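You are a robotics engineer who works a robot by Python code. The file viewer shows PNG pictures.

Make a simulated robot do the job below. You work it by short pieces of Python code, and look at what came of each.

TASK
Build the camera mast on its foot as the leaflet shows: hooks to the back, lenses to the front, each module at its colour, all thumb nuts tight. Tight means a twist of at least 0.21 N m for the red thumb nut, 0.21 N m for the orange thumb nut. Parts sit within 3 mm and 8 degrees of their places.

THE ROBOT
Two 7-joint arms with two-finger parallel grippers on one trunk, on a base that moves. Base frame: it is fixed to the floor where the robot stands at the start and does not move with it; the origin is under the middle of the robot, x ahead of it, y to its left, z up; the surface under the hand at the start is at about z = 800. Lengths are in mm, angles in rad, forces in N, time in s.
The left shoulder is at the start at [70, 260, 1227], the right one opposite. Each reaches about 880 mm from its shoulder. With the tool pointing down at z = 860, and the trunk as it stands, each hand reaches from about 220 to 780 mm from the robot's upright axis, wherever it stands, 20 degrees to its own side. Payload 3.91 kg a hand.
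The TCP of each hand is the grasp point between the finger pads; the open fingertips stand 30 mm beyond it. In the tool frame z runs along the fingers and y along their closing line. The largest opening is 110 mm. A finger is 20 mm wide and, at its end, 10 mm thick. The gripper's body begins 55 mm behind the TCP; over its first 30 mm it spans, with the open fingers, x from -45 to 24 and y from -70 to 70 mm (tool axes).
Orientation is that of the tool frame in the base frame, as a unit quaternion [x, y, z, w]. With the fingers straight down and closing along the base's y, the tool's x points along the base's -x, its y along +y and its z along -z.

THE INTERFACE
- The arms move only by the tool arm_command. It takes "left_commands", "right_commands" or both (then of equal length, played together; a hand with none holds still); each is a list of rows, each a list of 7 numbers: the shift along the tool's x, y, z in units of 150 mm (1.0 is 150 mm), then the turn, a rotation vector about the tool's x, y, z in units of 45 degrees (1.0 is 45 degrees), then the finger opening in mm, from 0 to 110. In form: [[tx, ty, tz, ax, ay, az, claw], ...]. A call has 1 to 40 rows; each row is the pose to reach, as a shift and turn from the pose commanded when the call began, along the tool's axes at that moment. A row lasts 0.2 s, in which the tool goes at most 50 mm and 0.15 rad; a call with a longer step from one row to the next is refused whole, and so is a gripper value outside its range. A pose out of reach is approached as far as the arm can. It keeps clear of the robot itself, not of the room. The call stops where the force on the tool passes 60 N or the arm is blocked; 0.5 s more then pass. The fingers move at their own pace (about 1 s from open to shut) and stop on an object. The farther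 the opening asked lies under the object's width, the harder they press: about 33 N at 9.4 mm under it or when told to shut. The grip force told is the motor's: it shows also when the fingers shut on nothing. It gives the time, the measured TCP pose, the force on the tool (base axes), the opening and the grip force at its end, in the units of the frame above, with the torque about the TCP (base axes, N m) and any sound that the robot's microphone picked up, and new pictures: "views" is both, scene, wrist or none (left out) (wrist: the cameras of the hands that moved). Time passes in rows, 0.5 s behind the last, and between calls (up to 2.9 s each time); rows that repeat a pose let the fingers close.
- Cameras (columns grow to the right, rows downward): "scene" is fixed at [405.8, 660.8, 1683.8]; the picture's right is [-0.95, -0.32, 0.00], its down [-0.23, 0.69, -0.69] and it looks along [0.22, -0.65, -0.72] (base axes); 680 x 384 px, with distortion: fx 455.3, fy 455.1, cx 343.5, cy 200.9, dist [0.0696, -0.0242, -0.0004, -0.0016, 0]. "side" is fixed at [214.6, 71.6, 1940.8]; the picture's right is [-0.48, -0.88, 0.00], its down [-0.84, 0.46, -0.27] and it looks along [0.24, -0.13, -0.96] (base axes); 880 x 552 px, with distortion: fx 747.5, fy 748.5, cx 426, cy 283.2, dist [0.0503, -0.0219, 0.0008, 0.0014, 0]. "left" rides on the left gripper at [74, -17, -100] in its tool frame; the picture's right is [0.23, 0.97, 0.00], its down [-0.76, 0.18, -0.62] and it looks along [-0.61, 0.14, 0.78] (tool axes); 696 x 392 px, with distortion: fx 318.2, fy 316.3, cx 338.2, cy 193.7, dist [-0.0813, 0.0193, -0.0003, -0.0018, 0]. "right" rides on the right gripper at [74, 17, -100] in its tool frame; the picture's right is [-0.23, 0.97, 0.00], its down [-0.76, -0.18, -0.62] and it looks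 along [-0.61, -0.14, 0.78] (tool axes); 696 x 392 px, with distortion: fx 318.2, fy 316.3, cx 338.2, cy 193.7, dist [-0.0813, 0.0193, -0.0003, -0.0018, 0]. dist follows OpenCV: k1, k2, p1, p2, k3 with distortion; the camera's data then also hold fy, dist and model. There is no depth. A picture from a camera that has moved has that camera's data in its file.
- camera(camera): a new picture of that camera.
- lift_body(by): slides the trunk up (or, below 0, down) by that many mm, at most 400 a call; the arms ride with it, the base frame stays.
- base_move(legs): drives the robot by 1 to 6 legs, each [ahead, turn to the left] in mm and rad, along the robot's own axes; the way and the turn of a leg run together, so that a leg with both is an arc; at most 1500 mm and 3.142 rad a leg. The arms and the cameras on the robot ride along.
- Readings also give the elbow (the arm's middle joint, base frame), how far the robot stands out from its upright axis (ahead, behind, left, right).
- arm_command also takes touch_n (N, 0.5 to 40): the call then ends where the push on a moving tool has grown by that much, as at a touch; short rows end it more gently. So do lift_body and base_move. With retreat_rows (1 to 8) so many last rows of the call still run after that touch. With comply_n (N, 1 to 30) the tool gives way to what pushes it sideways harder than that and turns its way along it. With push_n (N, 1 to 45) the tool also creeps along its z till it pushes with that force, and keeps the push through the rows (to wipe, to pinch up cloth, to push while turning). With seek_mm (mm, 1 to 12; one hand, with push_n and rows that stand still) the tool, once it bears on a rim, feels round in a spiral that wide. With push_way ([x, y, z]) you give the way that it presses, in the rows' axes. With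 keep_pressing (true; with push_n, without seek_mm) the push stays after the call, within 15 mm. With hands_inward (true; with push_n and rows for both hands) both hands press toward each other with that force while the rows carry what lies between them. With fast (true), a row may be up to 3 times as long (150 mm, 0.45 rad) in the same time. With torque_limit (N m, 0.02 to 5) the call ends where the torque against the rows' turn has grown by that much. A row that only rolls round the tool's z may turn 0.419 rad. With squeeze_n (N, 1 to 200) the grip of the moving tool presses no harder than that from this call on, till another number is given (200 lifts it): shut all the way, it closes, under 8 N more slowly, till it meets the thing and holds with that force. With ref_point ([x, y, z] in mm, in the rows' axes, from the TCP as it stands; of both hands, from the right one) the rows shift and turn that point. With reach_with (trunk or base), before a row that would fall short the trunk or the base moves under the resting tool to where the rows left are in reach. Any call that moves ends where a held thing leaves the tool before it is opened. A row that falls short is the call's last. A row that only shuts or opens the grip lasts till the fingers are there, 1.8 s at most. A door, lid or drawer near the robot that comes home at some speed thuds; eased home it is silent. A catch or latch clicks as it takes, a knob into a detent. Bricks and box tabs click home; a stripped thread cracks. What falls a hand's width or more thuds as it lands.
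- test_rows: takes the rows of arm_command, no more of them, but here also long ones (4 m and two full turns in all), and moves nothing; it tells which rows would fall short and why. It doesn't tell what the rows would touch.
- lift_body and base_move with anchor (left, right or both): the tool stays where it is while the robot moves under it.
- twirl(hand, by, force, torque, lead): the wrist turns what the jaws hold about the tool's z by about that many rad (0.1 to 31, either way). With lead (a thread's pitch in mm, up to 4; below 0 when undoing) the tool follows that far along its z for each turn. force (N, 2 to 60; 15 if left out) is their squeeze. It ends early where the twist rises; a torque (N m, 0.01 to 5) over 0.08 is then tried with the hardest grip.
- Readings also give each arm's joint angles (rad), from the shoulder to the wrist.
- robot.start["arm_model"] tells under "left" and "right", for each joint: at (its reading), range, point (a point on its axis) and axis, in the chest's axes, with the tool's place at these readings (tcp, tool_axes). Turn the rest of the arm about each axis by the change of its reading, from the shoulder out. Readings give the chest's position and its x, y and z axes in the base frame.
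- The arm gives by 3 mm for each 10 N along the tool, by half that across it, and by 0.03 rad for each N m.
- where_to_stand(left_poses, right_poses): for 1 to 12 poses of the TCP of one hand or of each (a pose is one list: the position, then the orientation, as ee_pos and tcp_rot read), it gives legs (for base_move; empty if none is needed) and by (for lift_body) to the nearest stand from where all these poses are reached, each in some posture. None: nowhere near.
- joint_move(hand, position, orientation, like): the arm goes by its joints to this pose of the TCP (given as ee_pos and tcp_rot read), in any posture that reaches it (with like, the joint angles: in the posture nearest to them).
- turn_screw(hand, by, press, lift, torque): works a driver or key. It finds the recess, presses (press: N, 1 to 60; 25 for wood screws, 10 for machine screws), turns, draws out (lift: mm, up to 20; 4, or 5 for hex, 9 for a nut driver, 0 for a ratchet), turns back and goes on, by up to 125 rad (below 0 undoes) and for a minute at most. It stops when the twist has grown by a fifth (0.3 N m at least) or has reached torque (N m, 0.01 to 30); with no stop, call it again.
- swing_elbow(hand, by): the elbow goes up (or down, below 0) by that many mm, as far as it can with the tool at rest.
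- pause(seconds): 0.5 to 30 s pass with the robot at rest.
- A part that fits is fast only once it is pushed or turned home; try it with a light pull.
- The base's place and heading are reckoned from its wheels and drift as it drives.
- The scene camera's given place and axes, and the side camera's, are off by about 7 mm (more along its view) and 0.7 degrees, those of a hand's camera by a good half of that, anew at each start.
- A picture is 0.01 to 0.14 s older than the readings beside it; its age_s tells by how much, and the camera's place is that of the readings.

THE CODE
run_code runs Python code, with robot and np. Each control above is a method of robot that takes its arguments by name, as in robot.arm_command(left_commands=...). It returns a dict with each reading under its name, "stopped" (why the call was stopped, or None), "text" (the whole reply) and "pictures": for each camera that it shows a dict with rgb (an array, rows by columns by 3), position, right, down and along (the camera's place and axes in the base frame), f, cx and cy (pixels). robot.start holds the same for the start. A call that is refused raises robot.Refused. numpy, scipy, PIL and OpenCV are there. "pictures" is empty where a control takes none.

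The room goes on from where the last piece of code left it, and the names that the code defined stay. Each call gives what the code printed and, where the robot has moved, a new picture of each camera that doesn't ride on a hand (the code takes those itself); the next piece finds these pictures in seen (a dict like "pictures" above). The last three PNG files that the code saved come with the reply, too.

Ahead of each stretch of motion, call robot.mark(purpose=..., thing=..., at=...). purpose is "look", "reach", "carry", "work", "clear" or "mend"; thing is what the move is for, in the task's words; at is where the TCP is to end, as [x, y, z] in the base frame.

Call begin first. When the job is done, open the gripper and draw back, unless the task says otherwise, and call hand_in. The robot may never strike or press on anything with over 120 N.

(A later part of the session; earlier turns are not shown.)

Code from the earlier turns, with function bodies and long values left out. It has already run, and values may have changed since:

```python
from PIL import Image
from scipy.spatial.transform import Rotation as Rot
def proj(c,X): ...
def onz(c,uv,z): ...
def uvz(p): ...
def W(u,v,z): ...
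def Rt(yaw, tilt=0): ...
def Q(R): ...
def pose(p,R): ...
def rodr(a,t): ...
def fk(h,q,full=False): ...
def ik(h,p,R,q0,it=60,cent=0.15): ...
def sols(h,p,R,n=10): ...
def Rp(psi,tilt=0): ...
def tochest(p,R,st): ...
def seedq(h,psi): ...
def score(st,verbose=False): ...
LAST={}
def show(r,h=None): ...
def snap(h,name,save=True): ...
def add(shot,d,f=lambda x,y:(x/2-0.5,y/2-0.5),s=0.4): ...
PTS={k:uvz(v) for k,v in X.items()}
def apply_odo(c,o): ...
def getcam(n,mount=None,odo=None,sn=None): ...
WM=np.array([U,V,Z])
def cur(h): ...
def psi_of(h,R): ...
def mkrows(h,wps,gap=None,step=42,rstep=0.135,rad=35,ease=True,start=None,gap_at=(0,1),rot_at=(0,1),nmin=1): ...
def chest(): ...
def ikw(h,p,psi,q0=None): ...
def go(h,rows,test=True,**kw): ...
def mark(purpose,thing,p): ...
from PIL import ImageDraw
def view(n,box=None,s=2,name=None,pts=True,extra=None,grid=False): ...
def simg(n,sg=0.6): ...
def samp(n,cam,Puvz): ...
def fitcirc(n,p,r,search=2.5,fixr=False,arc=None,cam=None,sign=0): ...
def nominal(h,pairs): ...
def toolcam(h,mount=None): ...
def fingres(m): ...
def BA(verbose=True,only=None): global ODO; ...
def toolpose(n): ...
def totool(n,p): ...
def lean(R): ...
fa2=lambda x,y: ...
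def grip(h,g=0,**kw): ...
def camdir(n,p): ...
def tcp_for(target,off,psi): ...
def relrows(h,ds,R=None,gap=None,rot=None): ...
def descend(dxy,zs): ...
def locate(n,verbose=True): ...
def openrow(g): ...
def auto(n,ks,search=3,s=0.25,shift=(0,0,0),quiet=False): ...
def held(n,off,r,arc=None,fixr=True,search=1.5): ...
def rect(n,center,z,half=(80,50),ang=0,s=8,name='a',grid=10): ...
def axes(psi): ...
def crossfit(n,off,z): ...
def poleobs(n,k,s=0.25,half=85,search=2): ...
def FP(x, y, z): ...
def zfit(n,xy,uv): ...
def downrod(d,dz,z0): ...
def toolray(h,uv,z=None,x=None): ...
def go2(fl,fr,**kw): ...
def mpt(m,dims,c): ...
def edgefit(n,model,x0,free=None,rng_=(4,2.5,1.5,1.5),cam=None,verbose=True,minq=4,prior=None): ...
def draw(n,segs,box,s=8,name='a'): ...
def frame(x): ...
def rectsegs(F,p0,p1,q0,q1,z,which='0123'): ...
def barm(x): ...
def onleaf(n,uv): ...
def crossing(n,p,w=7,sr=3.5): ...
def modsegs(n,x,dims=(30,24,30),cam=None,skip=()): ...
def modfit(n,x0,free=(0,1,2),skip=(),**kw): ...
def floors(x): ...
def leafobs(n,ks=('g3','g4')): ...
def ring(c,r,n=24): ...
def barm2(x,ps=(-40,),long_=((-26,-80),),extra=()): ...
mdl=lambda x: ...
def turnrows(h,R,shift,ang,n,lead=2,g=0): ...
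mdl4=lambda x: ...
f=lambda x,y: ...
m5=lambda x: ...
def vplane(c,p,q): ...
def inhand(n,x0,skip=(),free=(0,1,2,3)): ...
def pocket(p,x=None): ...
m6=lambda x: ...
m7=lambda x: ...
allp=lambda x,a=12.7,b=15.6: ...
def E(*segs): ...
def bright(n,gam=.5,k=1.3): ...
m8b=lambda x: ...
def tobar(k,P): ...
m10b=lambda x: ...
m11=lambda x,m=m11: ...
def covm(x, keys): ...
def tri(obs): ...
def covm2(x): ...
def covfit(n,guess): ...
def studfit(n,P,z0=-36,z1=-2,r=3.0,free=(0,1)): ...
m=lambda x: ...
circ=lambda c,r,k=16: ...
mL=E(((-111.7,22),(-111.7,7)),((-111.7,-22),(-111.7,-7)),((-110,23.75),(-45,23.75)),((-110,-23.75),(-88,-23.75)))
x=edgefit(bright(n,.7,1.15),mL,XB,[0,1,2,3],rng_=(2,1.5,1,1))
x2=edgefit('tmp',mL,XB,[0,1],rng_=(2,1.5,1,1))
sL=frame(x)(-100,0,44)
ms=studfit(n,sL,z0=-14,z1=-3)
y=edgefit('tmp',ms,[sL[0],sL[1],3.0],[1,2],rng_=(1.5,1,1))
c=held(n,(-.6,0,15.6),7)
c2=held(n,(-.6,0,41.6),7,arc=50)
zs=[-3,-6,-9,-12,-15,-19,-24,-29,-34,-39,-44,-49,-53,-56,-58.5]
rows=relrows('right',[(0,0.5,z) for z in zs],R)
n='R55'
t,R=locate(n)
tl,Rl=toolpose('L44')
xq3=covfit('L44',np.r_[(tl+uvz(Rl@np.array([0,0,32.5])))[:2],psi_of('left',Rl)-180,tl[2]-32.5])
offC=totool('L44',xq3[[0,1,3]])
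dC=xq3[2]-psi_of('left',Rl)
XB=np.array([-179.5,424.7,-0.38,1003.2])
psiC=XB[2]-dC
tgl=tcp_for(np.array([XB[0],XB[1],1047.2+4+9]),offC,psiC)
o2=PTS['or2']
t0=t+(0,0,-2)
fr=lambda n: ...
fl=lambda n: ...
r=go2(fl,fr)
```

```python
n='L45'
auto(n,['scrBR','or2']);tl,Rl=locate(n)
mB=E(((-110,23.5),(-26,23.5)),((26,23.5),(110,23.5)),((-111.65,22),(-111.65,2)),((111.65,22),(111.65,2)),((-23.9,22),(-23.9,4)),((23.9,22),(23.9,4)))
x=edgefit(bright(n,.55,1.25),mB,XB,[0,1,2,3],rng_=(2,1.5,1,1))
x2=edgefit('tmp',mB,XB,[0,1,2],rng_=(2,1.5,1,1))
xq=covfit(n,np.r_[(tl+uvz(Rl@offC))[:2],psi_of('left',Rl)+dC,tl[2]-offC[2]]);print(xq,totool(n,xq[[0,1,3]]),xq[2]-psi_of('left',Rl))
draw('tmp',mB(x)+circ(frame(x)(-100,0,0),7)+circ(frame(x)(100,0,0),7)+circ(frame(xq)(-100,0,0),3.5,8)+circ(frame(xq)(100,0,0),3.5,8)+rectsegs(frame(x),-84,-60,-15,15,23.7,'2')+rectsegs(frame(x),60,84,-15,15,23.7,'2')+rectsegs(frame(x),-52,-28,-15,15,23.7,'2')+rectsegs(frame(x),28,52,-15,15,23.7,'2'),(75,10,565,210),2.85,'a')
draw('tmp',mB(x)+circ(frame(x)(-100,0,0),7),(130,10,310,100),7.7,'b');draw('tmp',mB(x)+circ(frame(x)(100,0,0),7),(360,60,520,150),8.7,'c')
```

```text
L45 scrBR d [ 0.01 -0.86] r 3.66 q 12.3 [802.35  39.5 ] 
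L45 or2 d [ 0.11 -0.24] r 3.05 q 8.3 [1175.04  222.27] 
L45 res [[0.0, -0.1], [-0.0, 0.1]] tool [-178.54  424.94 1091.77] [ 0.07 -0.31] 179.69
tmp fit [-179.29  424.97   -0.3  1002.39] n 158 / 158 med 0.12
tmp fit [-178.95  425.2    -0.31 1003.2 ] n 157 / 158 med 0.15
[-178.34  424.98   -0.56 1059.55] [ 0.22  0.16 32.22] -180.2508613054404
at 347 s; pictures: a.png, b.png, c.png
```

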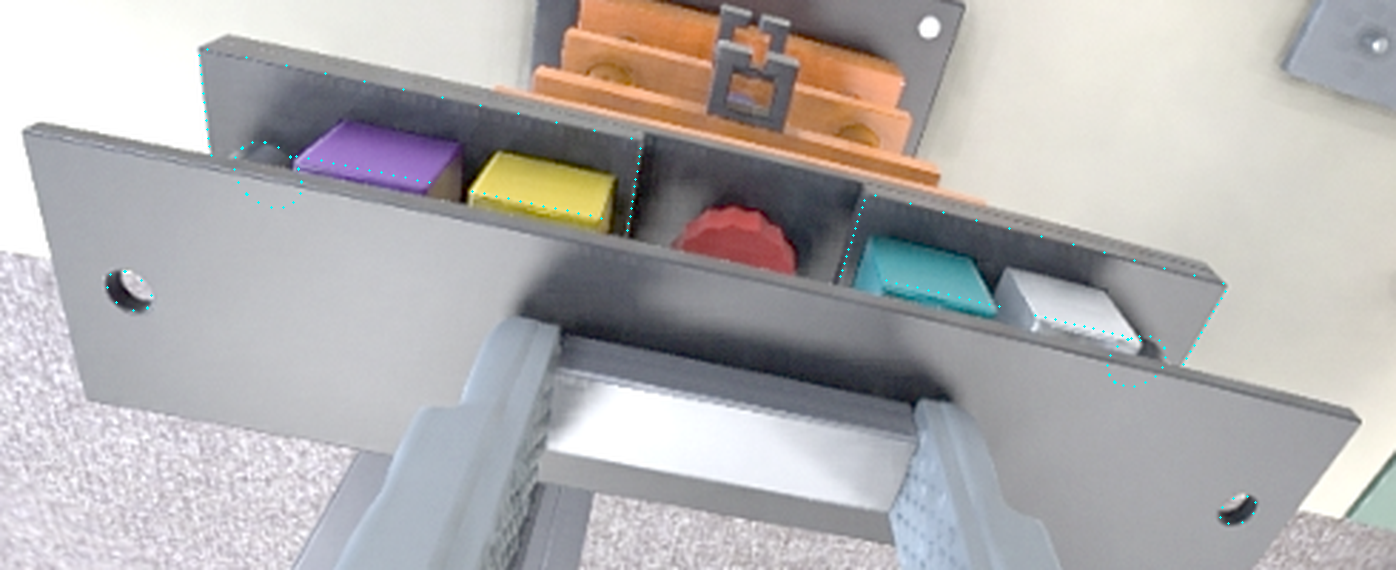

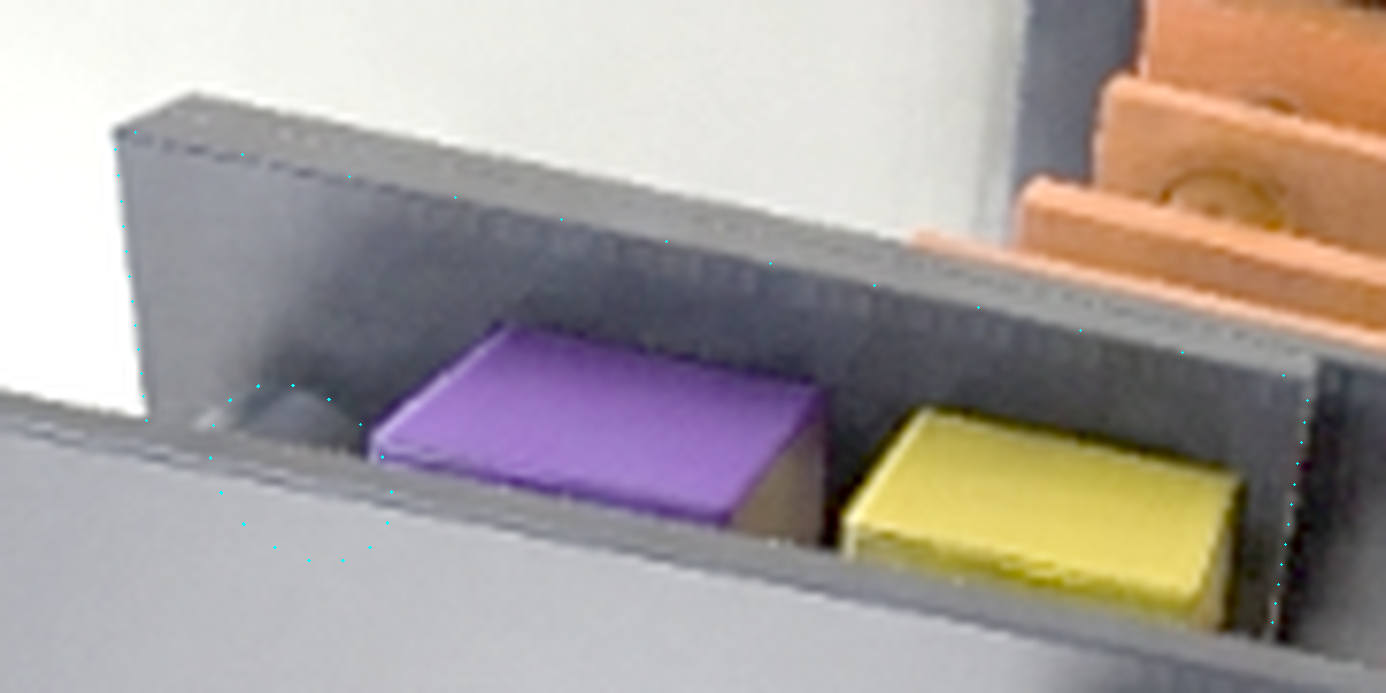

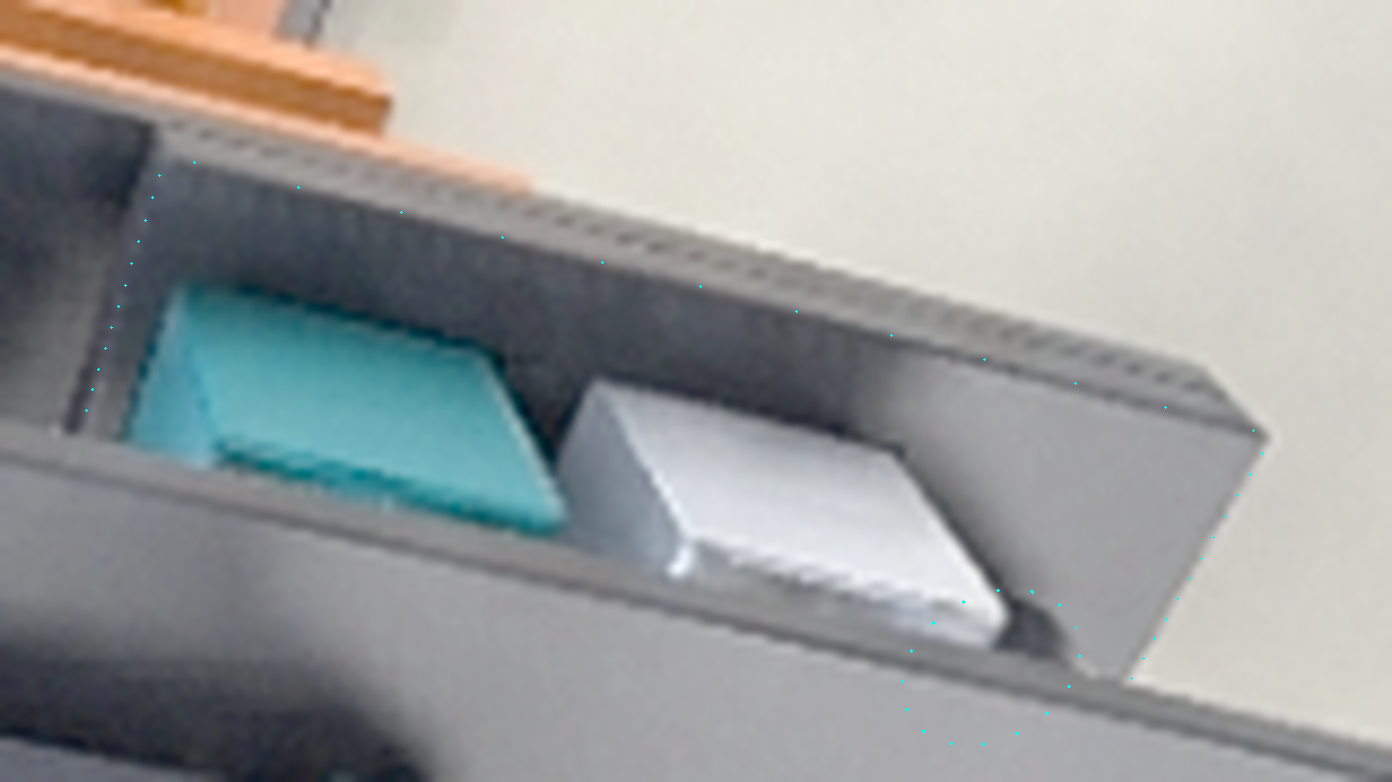

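```python
mark('carry','cover',(-179.3,425,1065))
zs=[-2,-5,-8,-10.5,-13,-16,-19,-22,-25,-27.5,-29.5]
rows=relrows('left',[(-0.75,0.05,z) for z in zs],Rl,rot=(0,0,0.25))
r=go('left',rows,touch_n=10)
snap('left','L46',False);n='L46'
auto(n,['scrBR','or2']);tl,Rl=locate(n)
view(bright(n,.7,1.15),(60,10,600,240),2.6,'a',pts=False)
```

```text
t=349.8 stopped=None
 left: uvz=[-180.09  425.97 1066.3 ] psi=179.94 lean=[-0.2  -0.16] F=[-0.53  0.19  7.8 ] tq=[0.12, -0.13, 0.06] gap=59.1 gf=33.2 q=[1.941, -0.019, -1.854, 1.969, -1.162, 0.237, 0.716]
 extra={"left joints allow a turn about the tool's z of": [3.84, -2.269]}
["left joints allow a turn about the tool's z of: [3.84, -2.269]"]
L46 scrBR d [-0.4   0.36] r 3.76 q 12.2 [814.99  51.2 ] 
L46 or2 d [-0.09  0.61] r 2.94 q 8.3 [1202.74  243.43] 
L46 res [[0.1, 0.0], [-0.1, -0.0]] tool [-179.85  425.25 1066.42] [-0.21 -0.3 ] 179.82
at 350 s; pictures: scene, side, a.png
```

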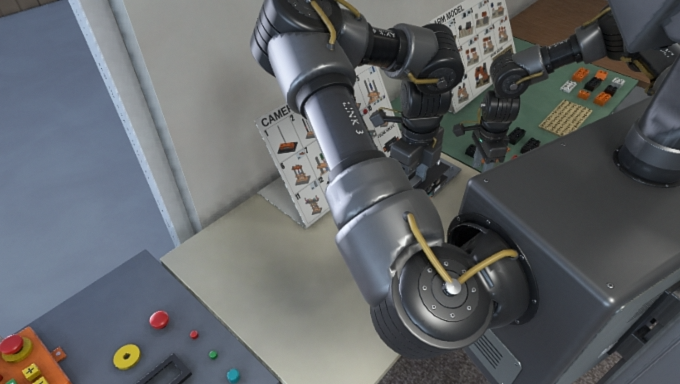

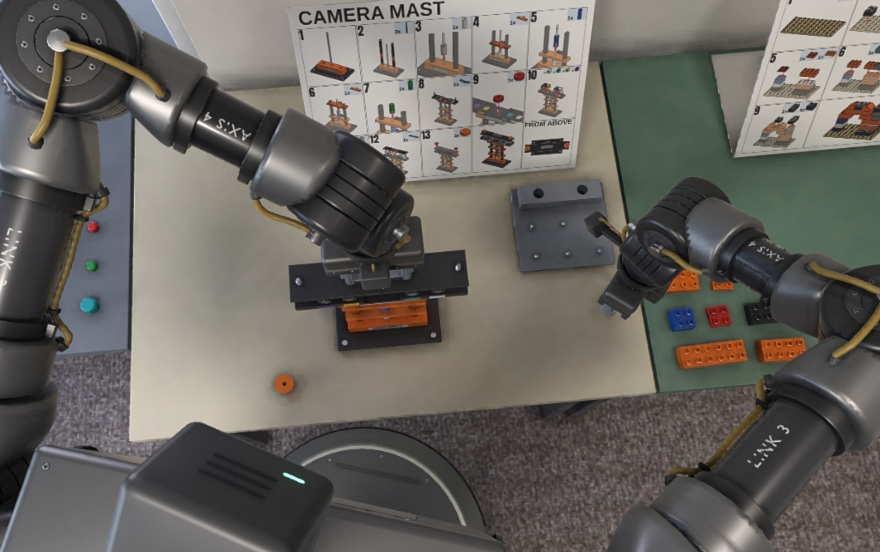

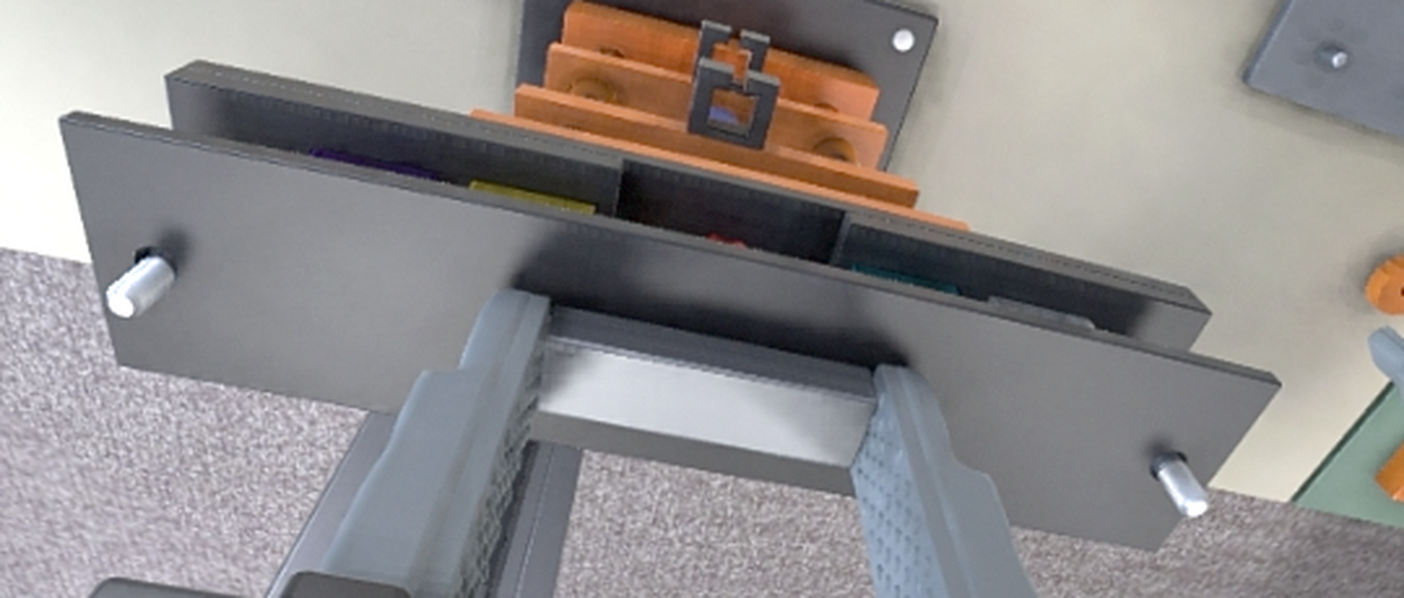

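```python
x=edgefit(bright(n,.55,1.25),lambda x:mB(x)[:2]+E(((-111.65,22),(-111.65,14)),((111.65,22),(111.65,14)))(x),x,[0,1,2,3],rng_=(2,1.5,1,1))
for s_ in(-100,100):
    c,r_,q,px=fitcirc(n,frame(x)(s_,0,44),2.0,1.5);print(c,r_,q)
print('cover top above rim',tl[2]-32.2-x[3])
def nutfit(n,p,search=3):
    c,r_,q,px=fitcirc(n,p,3.1,search);a=camdir(n,c)+180
    c2,r2,q2,px2=fitcirc(n,c,13.6,1.5,arc=(a-75,a+75),fixr=True);print(n,'hole',c,round(r_,2),round(q,1),'wheel',c2,round(q2,1),'tool',totool(n,c),totool(n,c2));return c,c2
c,c2=nutfit('R56',PTS['or2']);tr,Rr=toolpose('R56');print(tr)
mark('clear','cover',(tl[0],tl[1],1100))
grip('left',76)
o1=PTS['or1'];tl0=tl+(0,0,-1.8)
mark('reach','orange thumb nuts',(c[0],c[1],836.8))
fl=lambda n:mkrows('left',[(tl0[0],tl0[1],1112),(o1[0],o1[1],1100),(o1[0],o1[1],868,190)],gap=(76,46),gap_at=(.15,.6),rot_at=(.15,.6),start=(tl0,Rl),rad=26,nmin=n)
fr=lambda n:mkrows('right',[(c[0],c[1],852),(c[0],c[1],837,-130)],start=(tr,Rr),rad=8,nmin=n)
r=go2(fl,fr)
if r:
    snap('right','R57',False);snap('left','L47',False)
    view('L47',None,2,'a');view('R57',(220,60,480,260),4,'b',pts=False)
    nutfit('R57',c);nutfit('L47',o1)
```

```text
tmp fit [-179.44  425.05   -0.18 1003.15] n 133 / 133 med 0.11
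[-279.48  424.73 1047.15] 2.0048228737702503 11.447341295195315
[ -79.37  424.24 1047.15] 2.054803726018267 9.291910571446705
cover top above rim 31.0729427054614
R56 hole [167.12 417.01 815.48] 3.29 7.4 wheel [167.17 416.73 815.48] 4.4 tool [ 1.44 -1.   51.64] [ 1.22 -1.18 51.65]
[168.51 417.04 867.13]
t=351.0 stopped=None
 left: uvz=[-179.64  426.18 1066.2 ] psi=179.94 lean=[-0.2  -0.16] F=[0.09 0.04 0.4 ] tq=[0.0, -0.01, -0.02] gap=75.8 gf=0.0 q=[1.941, -0.019, -1.854, 1.969, -1.162, 0.237, 0.717]
 extra={'left_mean force': [-0.01, -0.03, 0.37], 'right_mean force': [0.22, 0.17, -0.02], "left joints allow a turn about the tool's z of": [3.84, -2.269]}
["left joints allow a turn about the tool's z of: [3.84, -2.269]"]
NOT RUN: left hand would fall short: row 6, 7, 8, 9, 10, 11, 12, 13, 14 (row 6: joint 4 at its end (1 is at the shoulder); short by 7.0 mm and 0.0 rad; another posture of the arm reaches the last pose; with reach_with the robot looks for a place from which the rows are in reach)
at 351 s; pictures: scene, side
```

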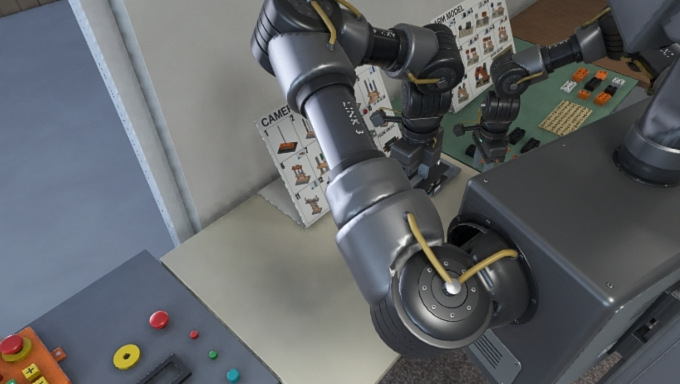

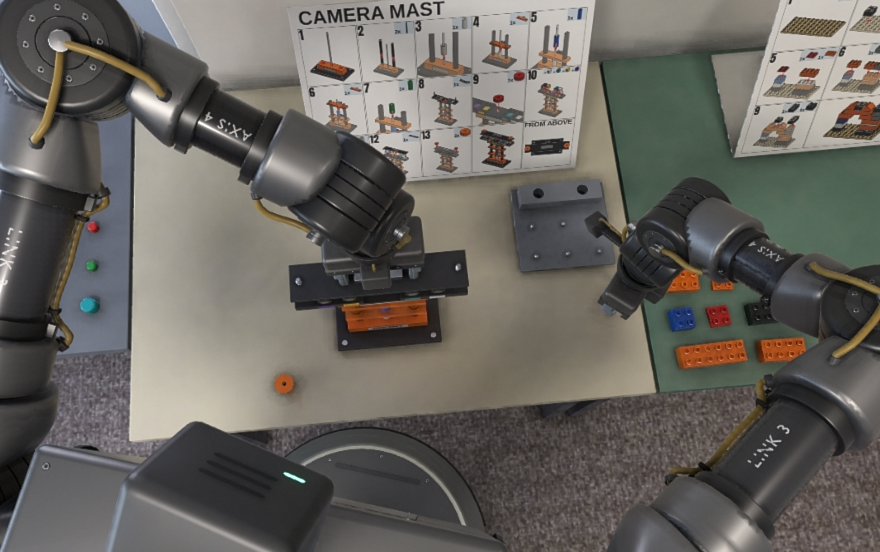

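```python
def tst(h,rows): return robot.test_rows(**{h+'_commands':rows})['text'][:260]
cands={'A':[(tl0[0],tl0[1],1110),(-378,440,1090),(-368,390,945),(o1[0],o1[1],895),(o1[0],o1[1],868,190)],
'B':[(tl0[0],tl0[1],1110),(-380,455,1090),(-375,420,950),(o1[0],o1[1],890),(o1[0],o1[1],868,190)],
'C':[(tl0[0],tl0[1],1110),(-375,425,1090),(o1[0],o1[1],900),(o1[0],o1[1],868,190)]}
for k,w in cands.items():
    print(k,tst('left',mkrows('left',w,gap=(76,46),gap_at=(.15,.5),rot_at=(.15,.6),start=(tl0,Rl),rad=30)))
print(tst('left',mkrows('left',[(tl0[0],tl0[1],1110),(-279.5,425,1108,290)],start=(tl0,Rl),rad=30)))
print(tst('left',mkrows('left',[(tl0[0],tl0[1],1110),(-279.5,425,1070,0)],start=(tl0,Rl),rad=30)))
ch=np.array(LAST['chest position']);A=np.array(LAST['chest axes']);print('left shoulder',uvz(ch+A.T@np.array([69.8,260.3,0])))
```

```text
A every row is in reach
B every row is in reach
C left hand would fall short: row 7, 8, 9, 10 (row 7: joint 4 at its end (1 is at the shoulder); short by 8.0 mm and 0.0 rad; another posture of the arm reaches the last pose; with reach_with the robot looks for a place from which the rows are in reach)
every row is in reach
every row is in reach
left shoulder [-527.77  185.89 1283.84]
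at 351 s; pictures: scene, side
```

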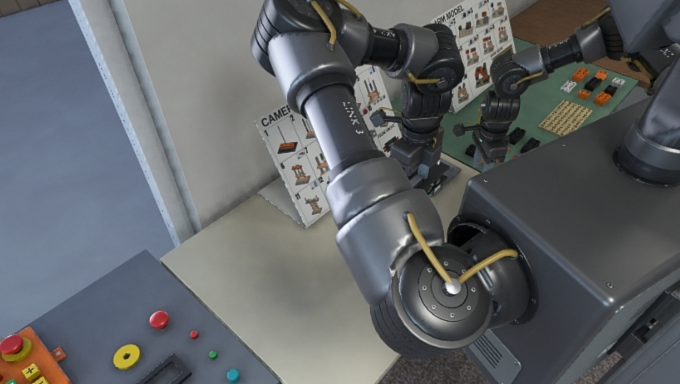

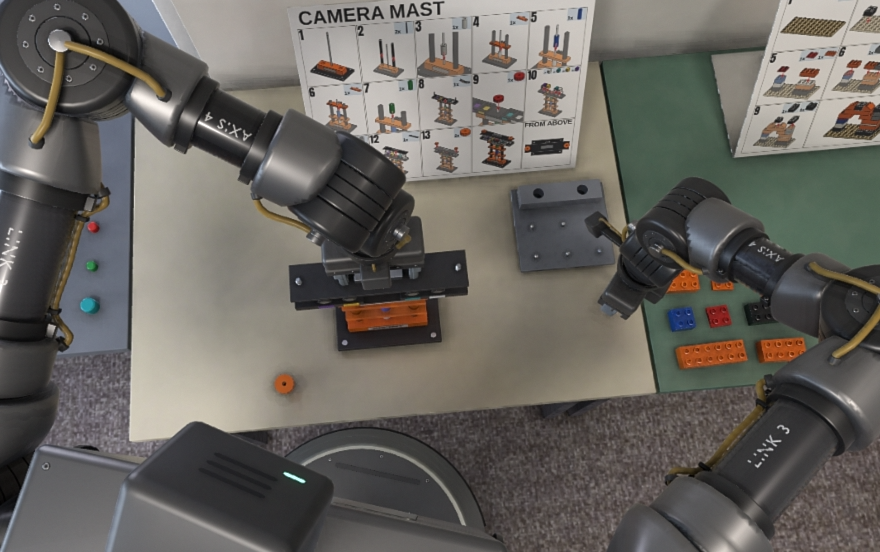

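```python
mark('reach','orange thumb nuts',(c[0],c[1],836.8))
tl0=tl+(0,0,-0.5)
fl=lambda n:mkrows('left',[(tl0[0],tl0[1],1110),(-380,440,1090),(-370,390,945),(o1[0],o1[1],895),(o1[0],o1[1],868,190)],gap=(76,46),gap_at=(.13,.42),rot_at=(.15,.6),start=(tl0,Rl),rad=30,nmin=n)
fr=lambda n:mkrows('right',[(c[0],c[1],852),(c[0],c[1],837,-130)],start=(tr,Rr),rad=8,nmin=n)
r=go2(fl,fr)
if r:
    snap('right','R57',False);snap('left','L47',False)
    view('L47',None,2,'a');view('R57',(220,60,480,260),4,'b',pts=False)
    nutfit('R57',c);nutfit('L47',o1)
```

```text
t=354.4 stopped=None
 left: uvz=[-342.66  335.63  864.7 ] psi=190.54 lean=[-0.07  0.22] F=[-0.07 -0.8   0.2 ] tq=[-0.03, -0.01, 0.01] gap=46.2 gf=0.0 q=[1.464, 0.051, -2.262, 2.342, -1.107, -0.55, 1.115]
 right: uvz=[166.73 415.09 840.  ] psi=-130.28 lean=[ 0.16 -0.02] F=[ 0.1   0.27 -1.1 ] tq=[0.04, -0.02, -0.05] gap=45.7 gf=0.0 q=[1.492, 0.684, -2.145, 1.635, -0.953, -0.101, -1.805]
 extra={"left joints allow a turn about the tool's z of": [4.014, -1.92], "right joints allow a turn about the tool's z of": [4.887, -1.222]}
R57 hole [167.15 417.23 815.48] 3.25 6.0 wheel [167.28 416.98 815.48] 4.1 tool [ 1.25  0.86 22.69] [ 0.99  0.74 22.69]
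L47 hole [-342.57  337.22  815.43] 3.27 7.4 wheel [-342.48  336.98  815.43] 5.3 tool [ 1.57 -1.13 48.07] [ 1.32 -1.08 48.07]
at 354 s; pictures: scene, side, a.png, b.png
```

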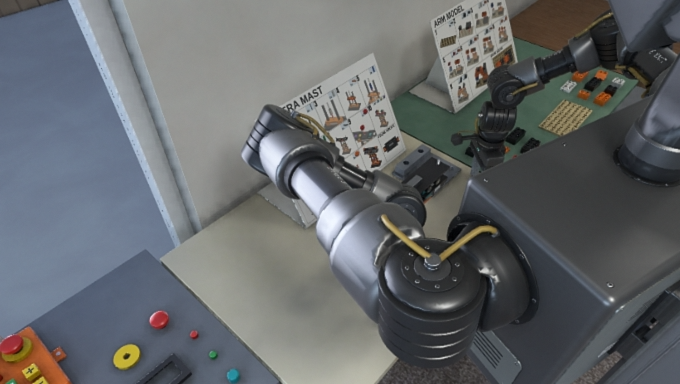

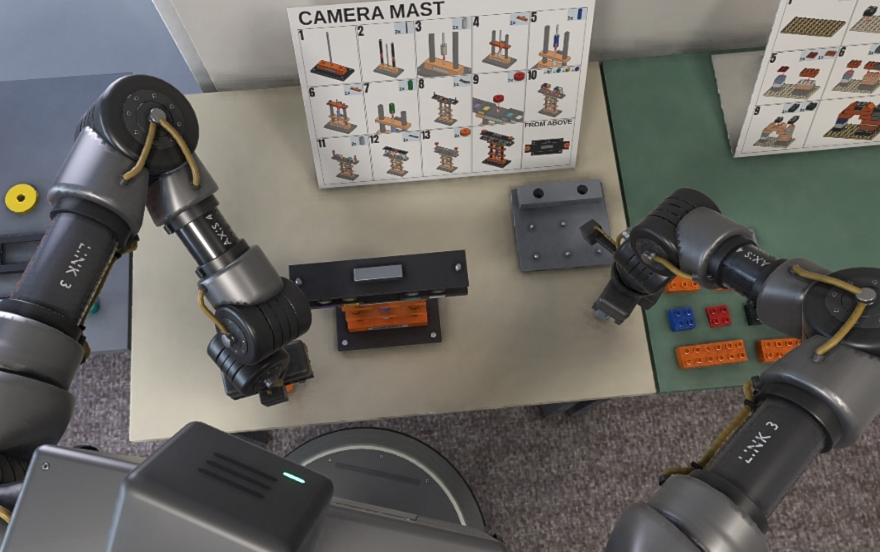

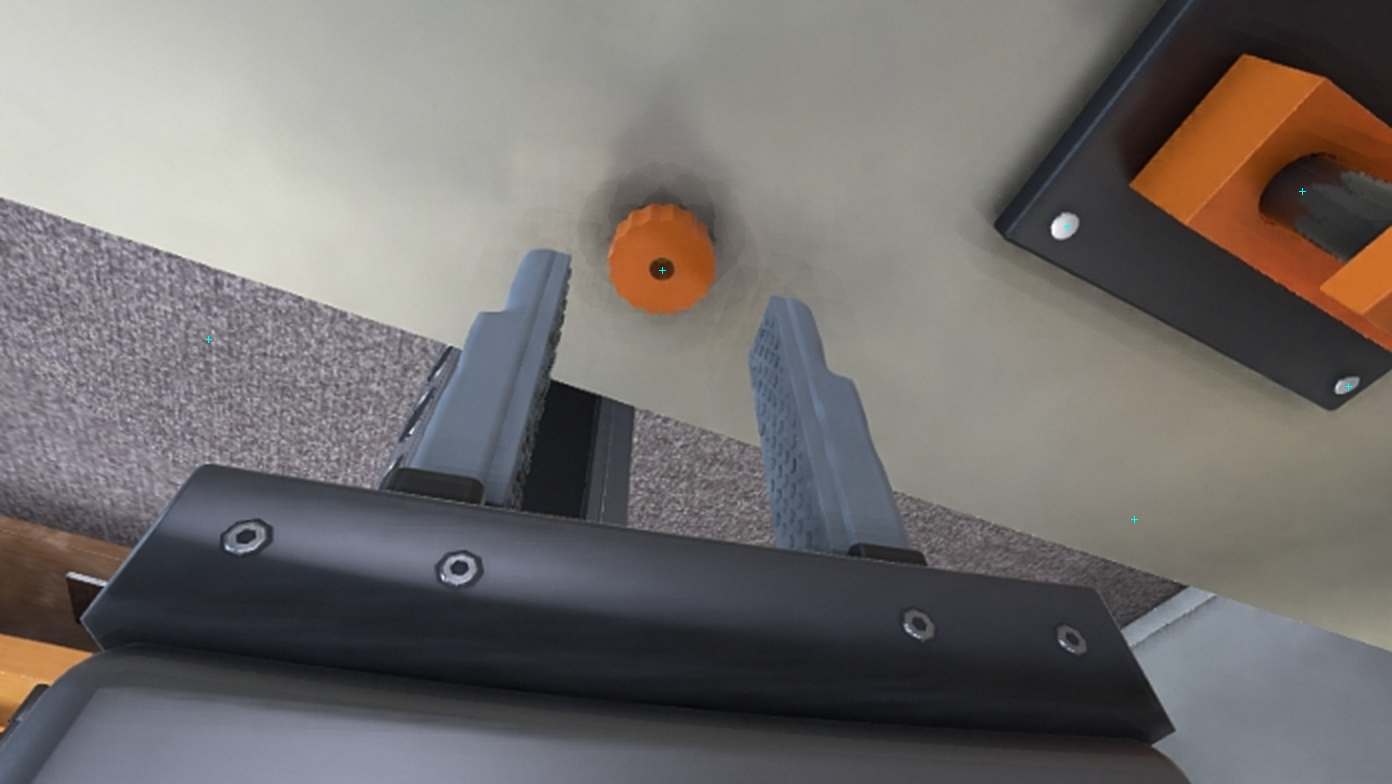

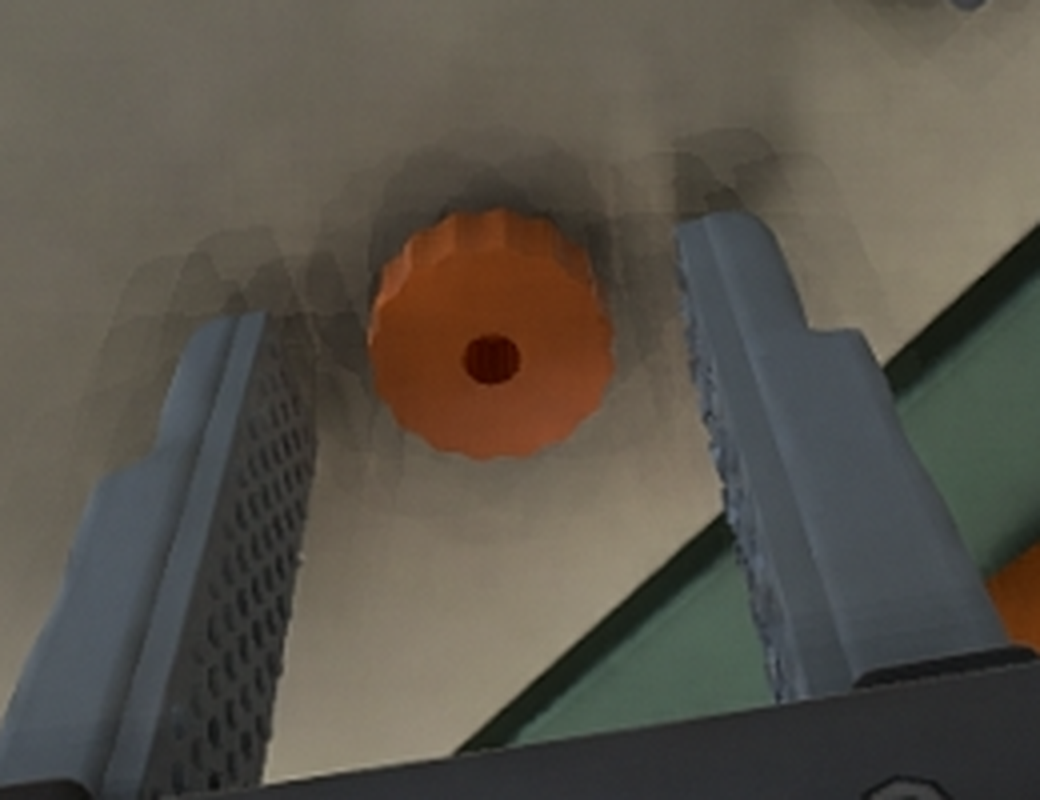

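```python
cd=getcam('SD')
print('check cover corner',uvz(onz(cd,[(292,301)],1034)).round(),' stud',uvz(onz(cd,[(298,282)],1047)).round())
for px in[(311,320),(306,295),(296,283),(283,280),(270,258),(255,247)]:
    print(px,[uvz(onz(cd,[px],z)).round() for z in(1075,1105,1140)])
print(uvz(LAST['left_elbow']))
Image.fromarray(seen['side']['rgb']).crop((170,220,370,420)).resize((1000,1000),Image.LANCZOS).save('a.png')
Image.fromarray(seen['scene']['rgb']).crop((340,130,480,260)).resize((1120,1040),Image.LANCZOS).save('b.png')
```

```text
check cover corner [-289.  402. 1034.]  stud [-279.  422. 1047.]
(311, 320) [array([-262.,  365., 1075.]), array([-258.,  358., 1105.]), array([-253.,  349., 1140.])]
(306, 295) [array([-266.,  396., 1075.]), array([-262.,  388., 1105.]), array([-257.,  378., 1140.])]
(296, 283) [array([-277.,  412., 1075.]), array([-272.,  403., 1105.]), array([-267.,  393., 1140.])]
(283, 280) [array([-292.,  418., 1075.]), array([-287.,  408., 1105.]), array([-281.,  398., 1140.])]
(270, 258) [array([-306.,  447., 1075.]), array([-301.,  437., 1105.]), array([-294.,  425., 1140.])]
(255, 247) [array([-324.,  463., 1075.]), array([-318.,  452., 1105.]), array([-311.,  439., 1140.])]
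[-409.42  543.33 1224.5 ]
at 354 s; pictures: a.png, b.png
```

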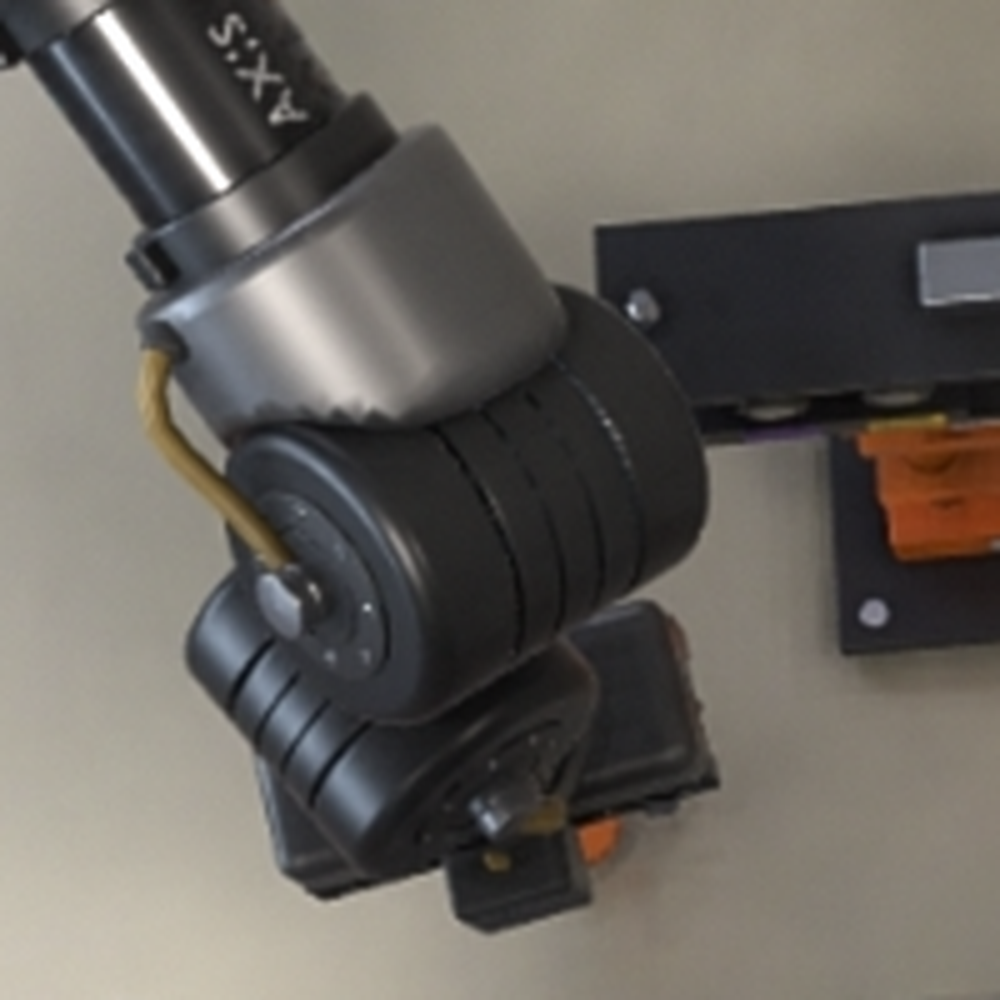

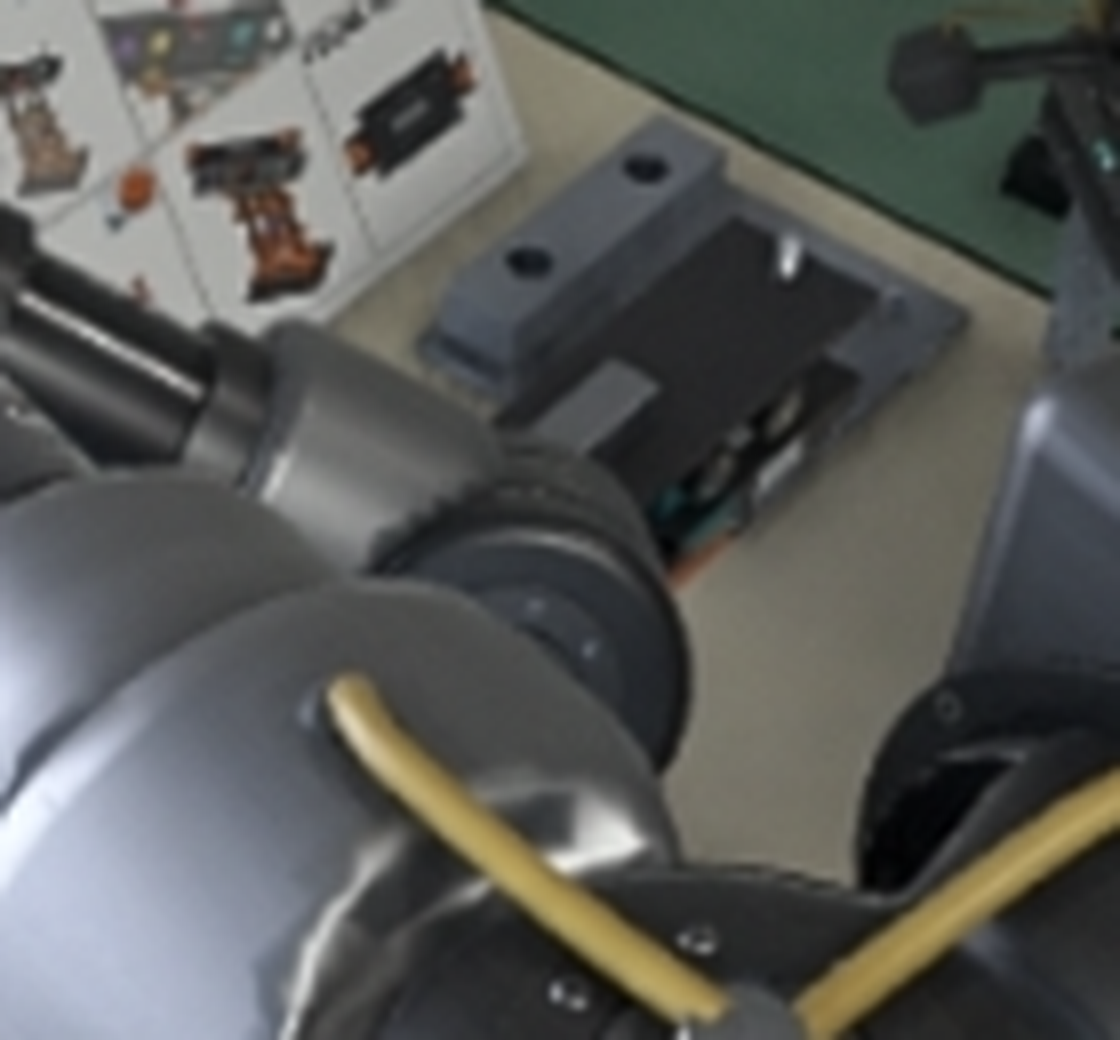

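```python
def joints(h,q,chest_p=None,chest_A=None):
    M=robot.start['arm_model'][h];P=[np.array(p,float) for p in M['point']];Ax=[np.array(a,float) for a in M['axis']];tcp=np.array(M['tcp'],float)
    for i in range(7):
        Rr_=Rot.from_rotvec(Ax[i]/np.linalg.norm(Ax[i])*(q[i]-M['at'][i])).as_matrix()
        for j in range(i+1,7): P[j]=P[i]+Rr_@(P[j]-P[i]);Ax[j]=Rr_@Ax[j]
        tcp=P[i]+Rr_@(tcp-P[i])
    ch=np.array(LAST['chest position']);A=np.array(LAST['chest axes'])
    return [uvz(ch+A.T@p) for p in P],[uvz(A.T@a) for a in Ax],uvz(ch+A.T@tcp)
P,Ax,tc=joints('left',LAST['left_joint angles']);dlt=cur('left')[0]-tc;P=[p+dlt for p in P]
print(tc,P[3:],Ax[3:])
def ring(c,a,r,k=40):
    a=a/np.linalg.norm(a);e1=np.cross(a,[0,0,1.]);e1/=np.linalg.norm(e1);e2=np.cross(a,e1);th=np.linspace(0,2*np.pi,k,endpoint=False)
    return c+r*(np.cos(th)[:,None]*e1+np.sin(th)[:,None]*e2)
im=Image.fromarray(seen['side']['rgb']).crop((170,220,370,420)).resize((1000,1000),Image.LANCZOS);d=ImageDraw.Draw(im)
for j,ss,rr,col in((4,(-45,45),45,(0,255,255)),(5,(-35,35),38,(255,255,0))):
    for s_ in ss:
        for p in (proj(cd,ring(P[j]+Ax[j]*s_,Ax[j],rr)@WM)+.5-(170,220))*5: d.ellipse([p[0]-2,p[1]-2,p[0]+2,p[1]+2],fill=col)
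im.save('a.png')
```

```text
[-341.16  335.41  863.  ] [array([-411.61,  542.11, 1225.97]), array([-310.13,  359.12, 1120.85]), array([-342.66,  335.14, 1054.7 ]), array([-342.67,  335.29,  999.7 ])] [array([-0.64,  0.08, -0.76]), array([-0.68, -0.51,  0.52]), array([-0.6,  0.8,  0. ]), array([-0., -0.,  1.])]
at 354 s; pictures: a.png
```

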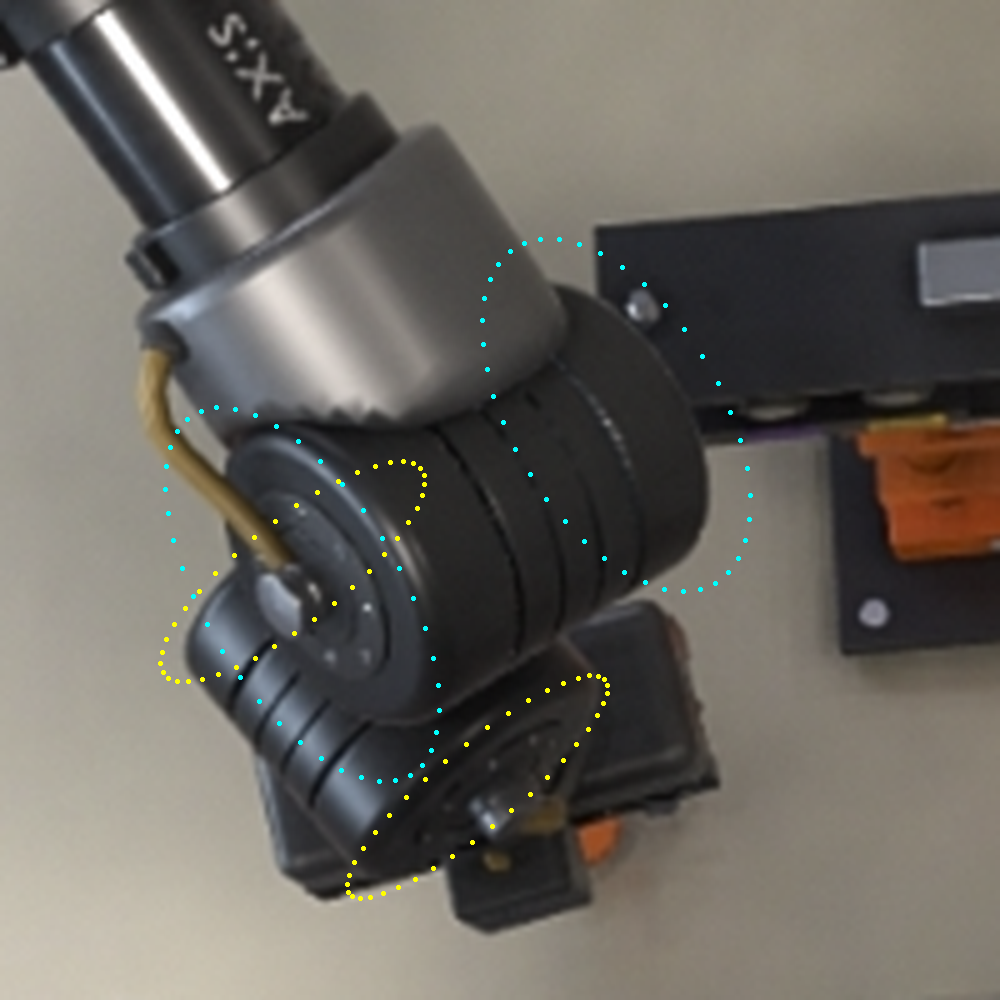

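```python
tr,Rr=toolpose('R57');tl,Rl=toolpose('L47')
cL=np.array([-342.5,337.1]);print(tl,lean(Rl))
mark('reach','orange thumb nuts',(cL[0],cL[1],837.3))
fl=lambda n:mkrows('left',[(cL[0],cL[1]-.2,851),(cL[0],cL[1]-.2,837.5,190)],start=(tl,Rl),rad=8,nmin=max(n,7))
sh=[0.8/150,0.6/150,0.5/150,0,0,0]
fr=lambda n:[[*sh,40.]]+[[*sh,0.]]*(max(n,7)-1)
r=go2(fl,fr)
snap('right','R58',False);snap('left','L48',False)
tr,Rr=toolpose('R58');tl,Rl=toolpose('L48')
nutfit('R58',PTS['or2']);nutfit('L48',PTS['or1'])
view('R58',(220,60,480,260),4,'a',pts=False);view('L48',(200,60,460,260),4,'b',pts=False)
```

```text
[-341.16  335.81  863.5 ] [-0.02  0.08]
t=356.1 stopped=None
 left: uvz=[-342.15  336.19  838.9 ] psi=189.97 lean=[0.07 0.14] F=[0.23 0.22 0.  ] tq=[-0.02, -0.02, -0.01] gap=46.2 gf=0.1 q=[1.361, 0.103, -2.232, 2.269, -1.152, -0.59, 1.018]
 right: uvz=[167.13 416.37 838.5 ] psi=-130.28 lean=[-0.14  0.18] F=[-0.35  0.28  0.  ] tq=[-0.02, 0.02, 0.01] gap=26.7 gf=33.2 q=[1.485, 0.686, -2.143, 1.628, -0.944, -0.101, -1.812]
 extra={"left joints allow a turn about the tool's z of": [4.014, -1.92], "right joints allow a turn about the tool's z of": [4.887, -1.222]}
R58 hole [168.26 416.65 815.48] 3.3 5.2 wheel [168.58 416.37 815.48] 3.9 tool [-0.87 -0.13 23.06] [-1.29 -0.13 23.06]
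L48 hole [-342.73  338.26  815.43] 3.24 6.4 wheel [-342.57  337.86  815.43] 4.5 tool [-0.08  0.2  23.43] [-0.5   0.29 23.43]
at 356 s; pictures: scene, side, a.png, b.png
```

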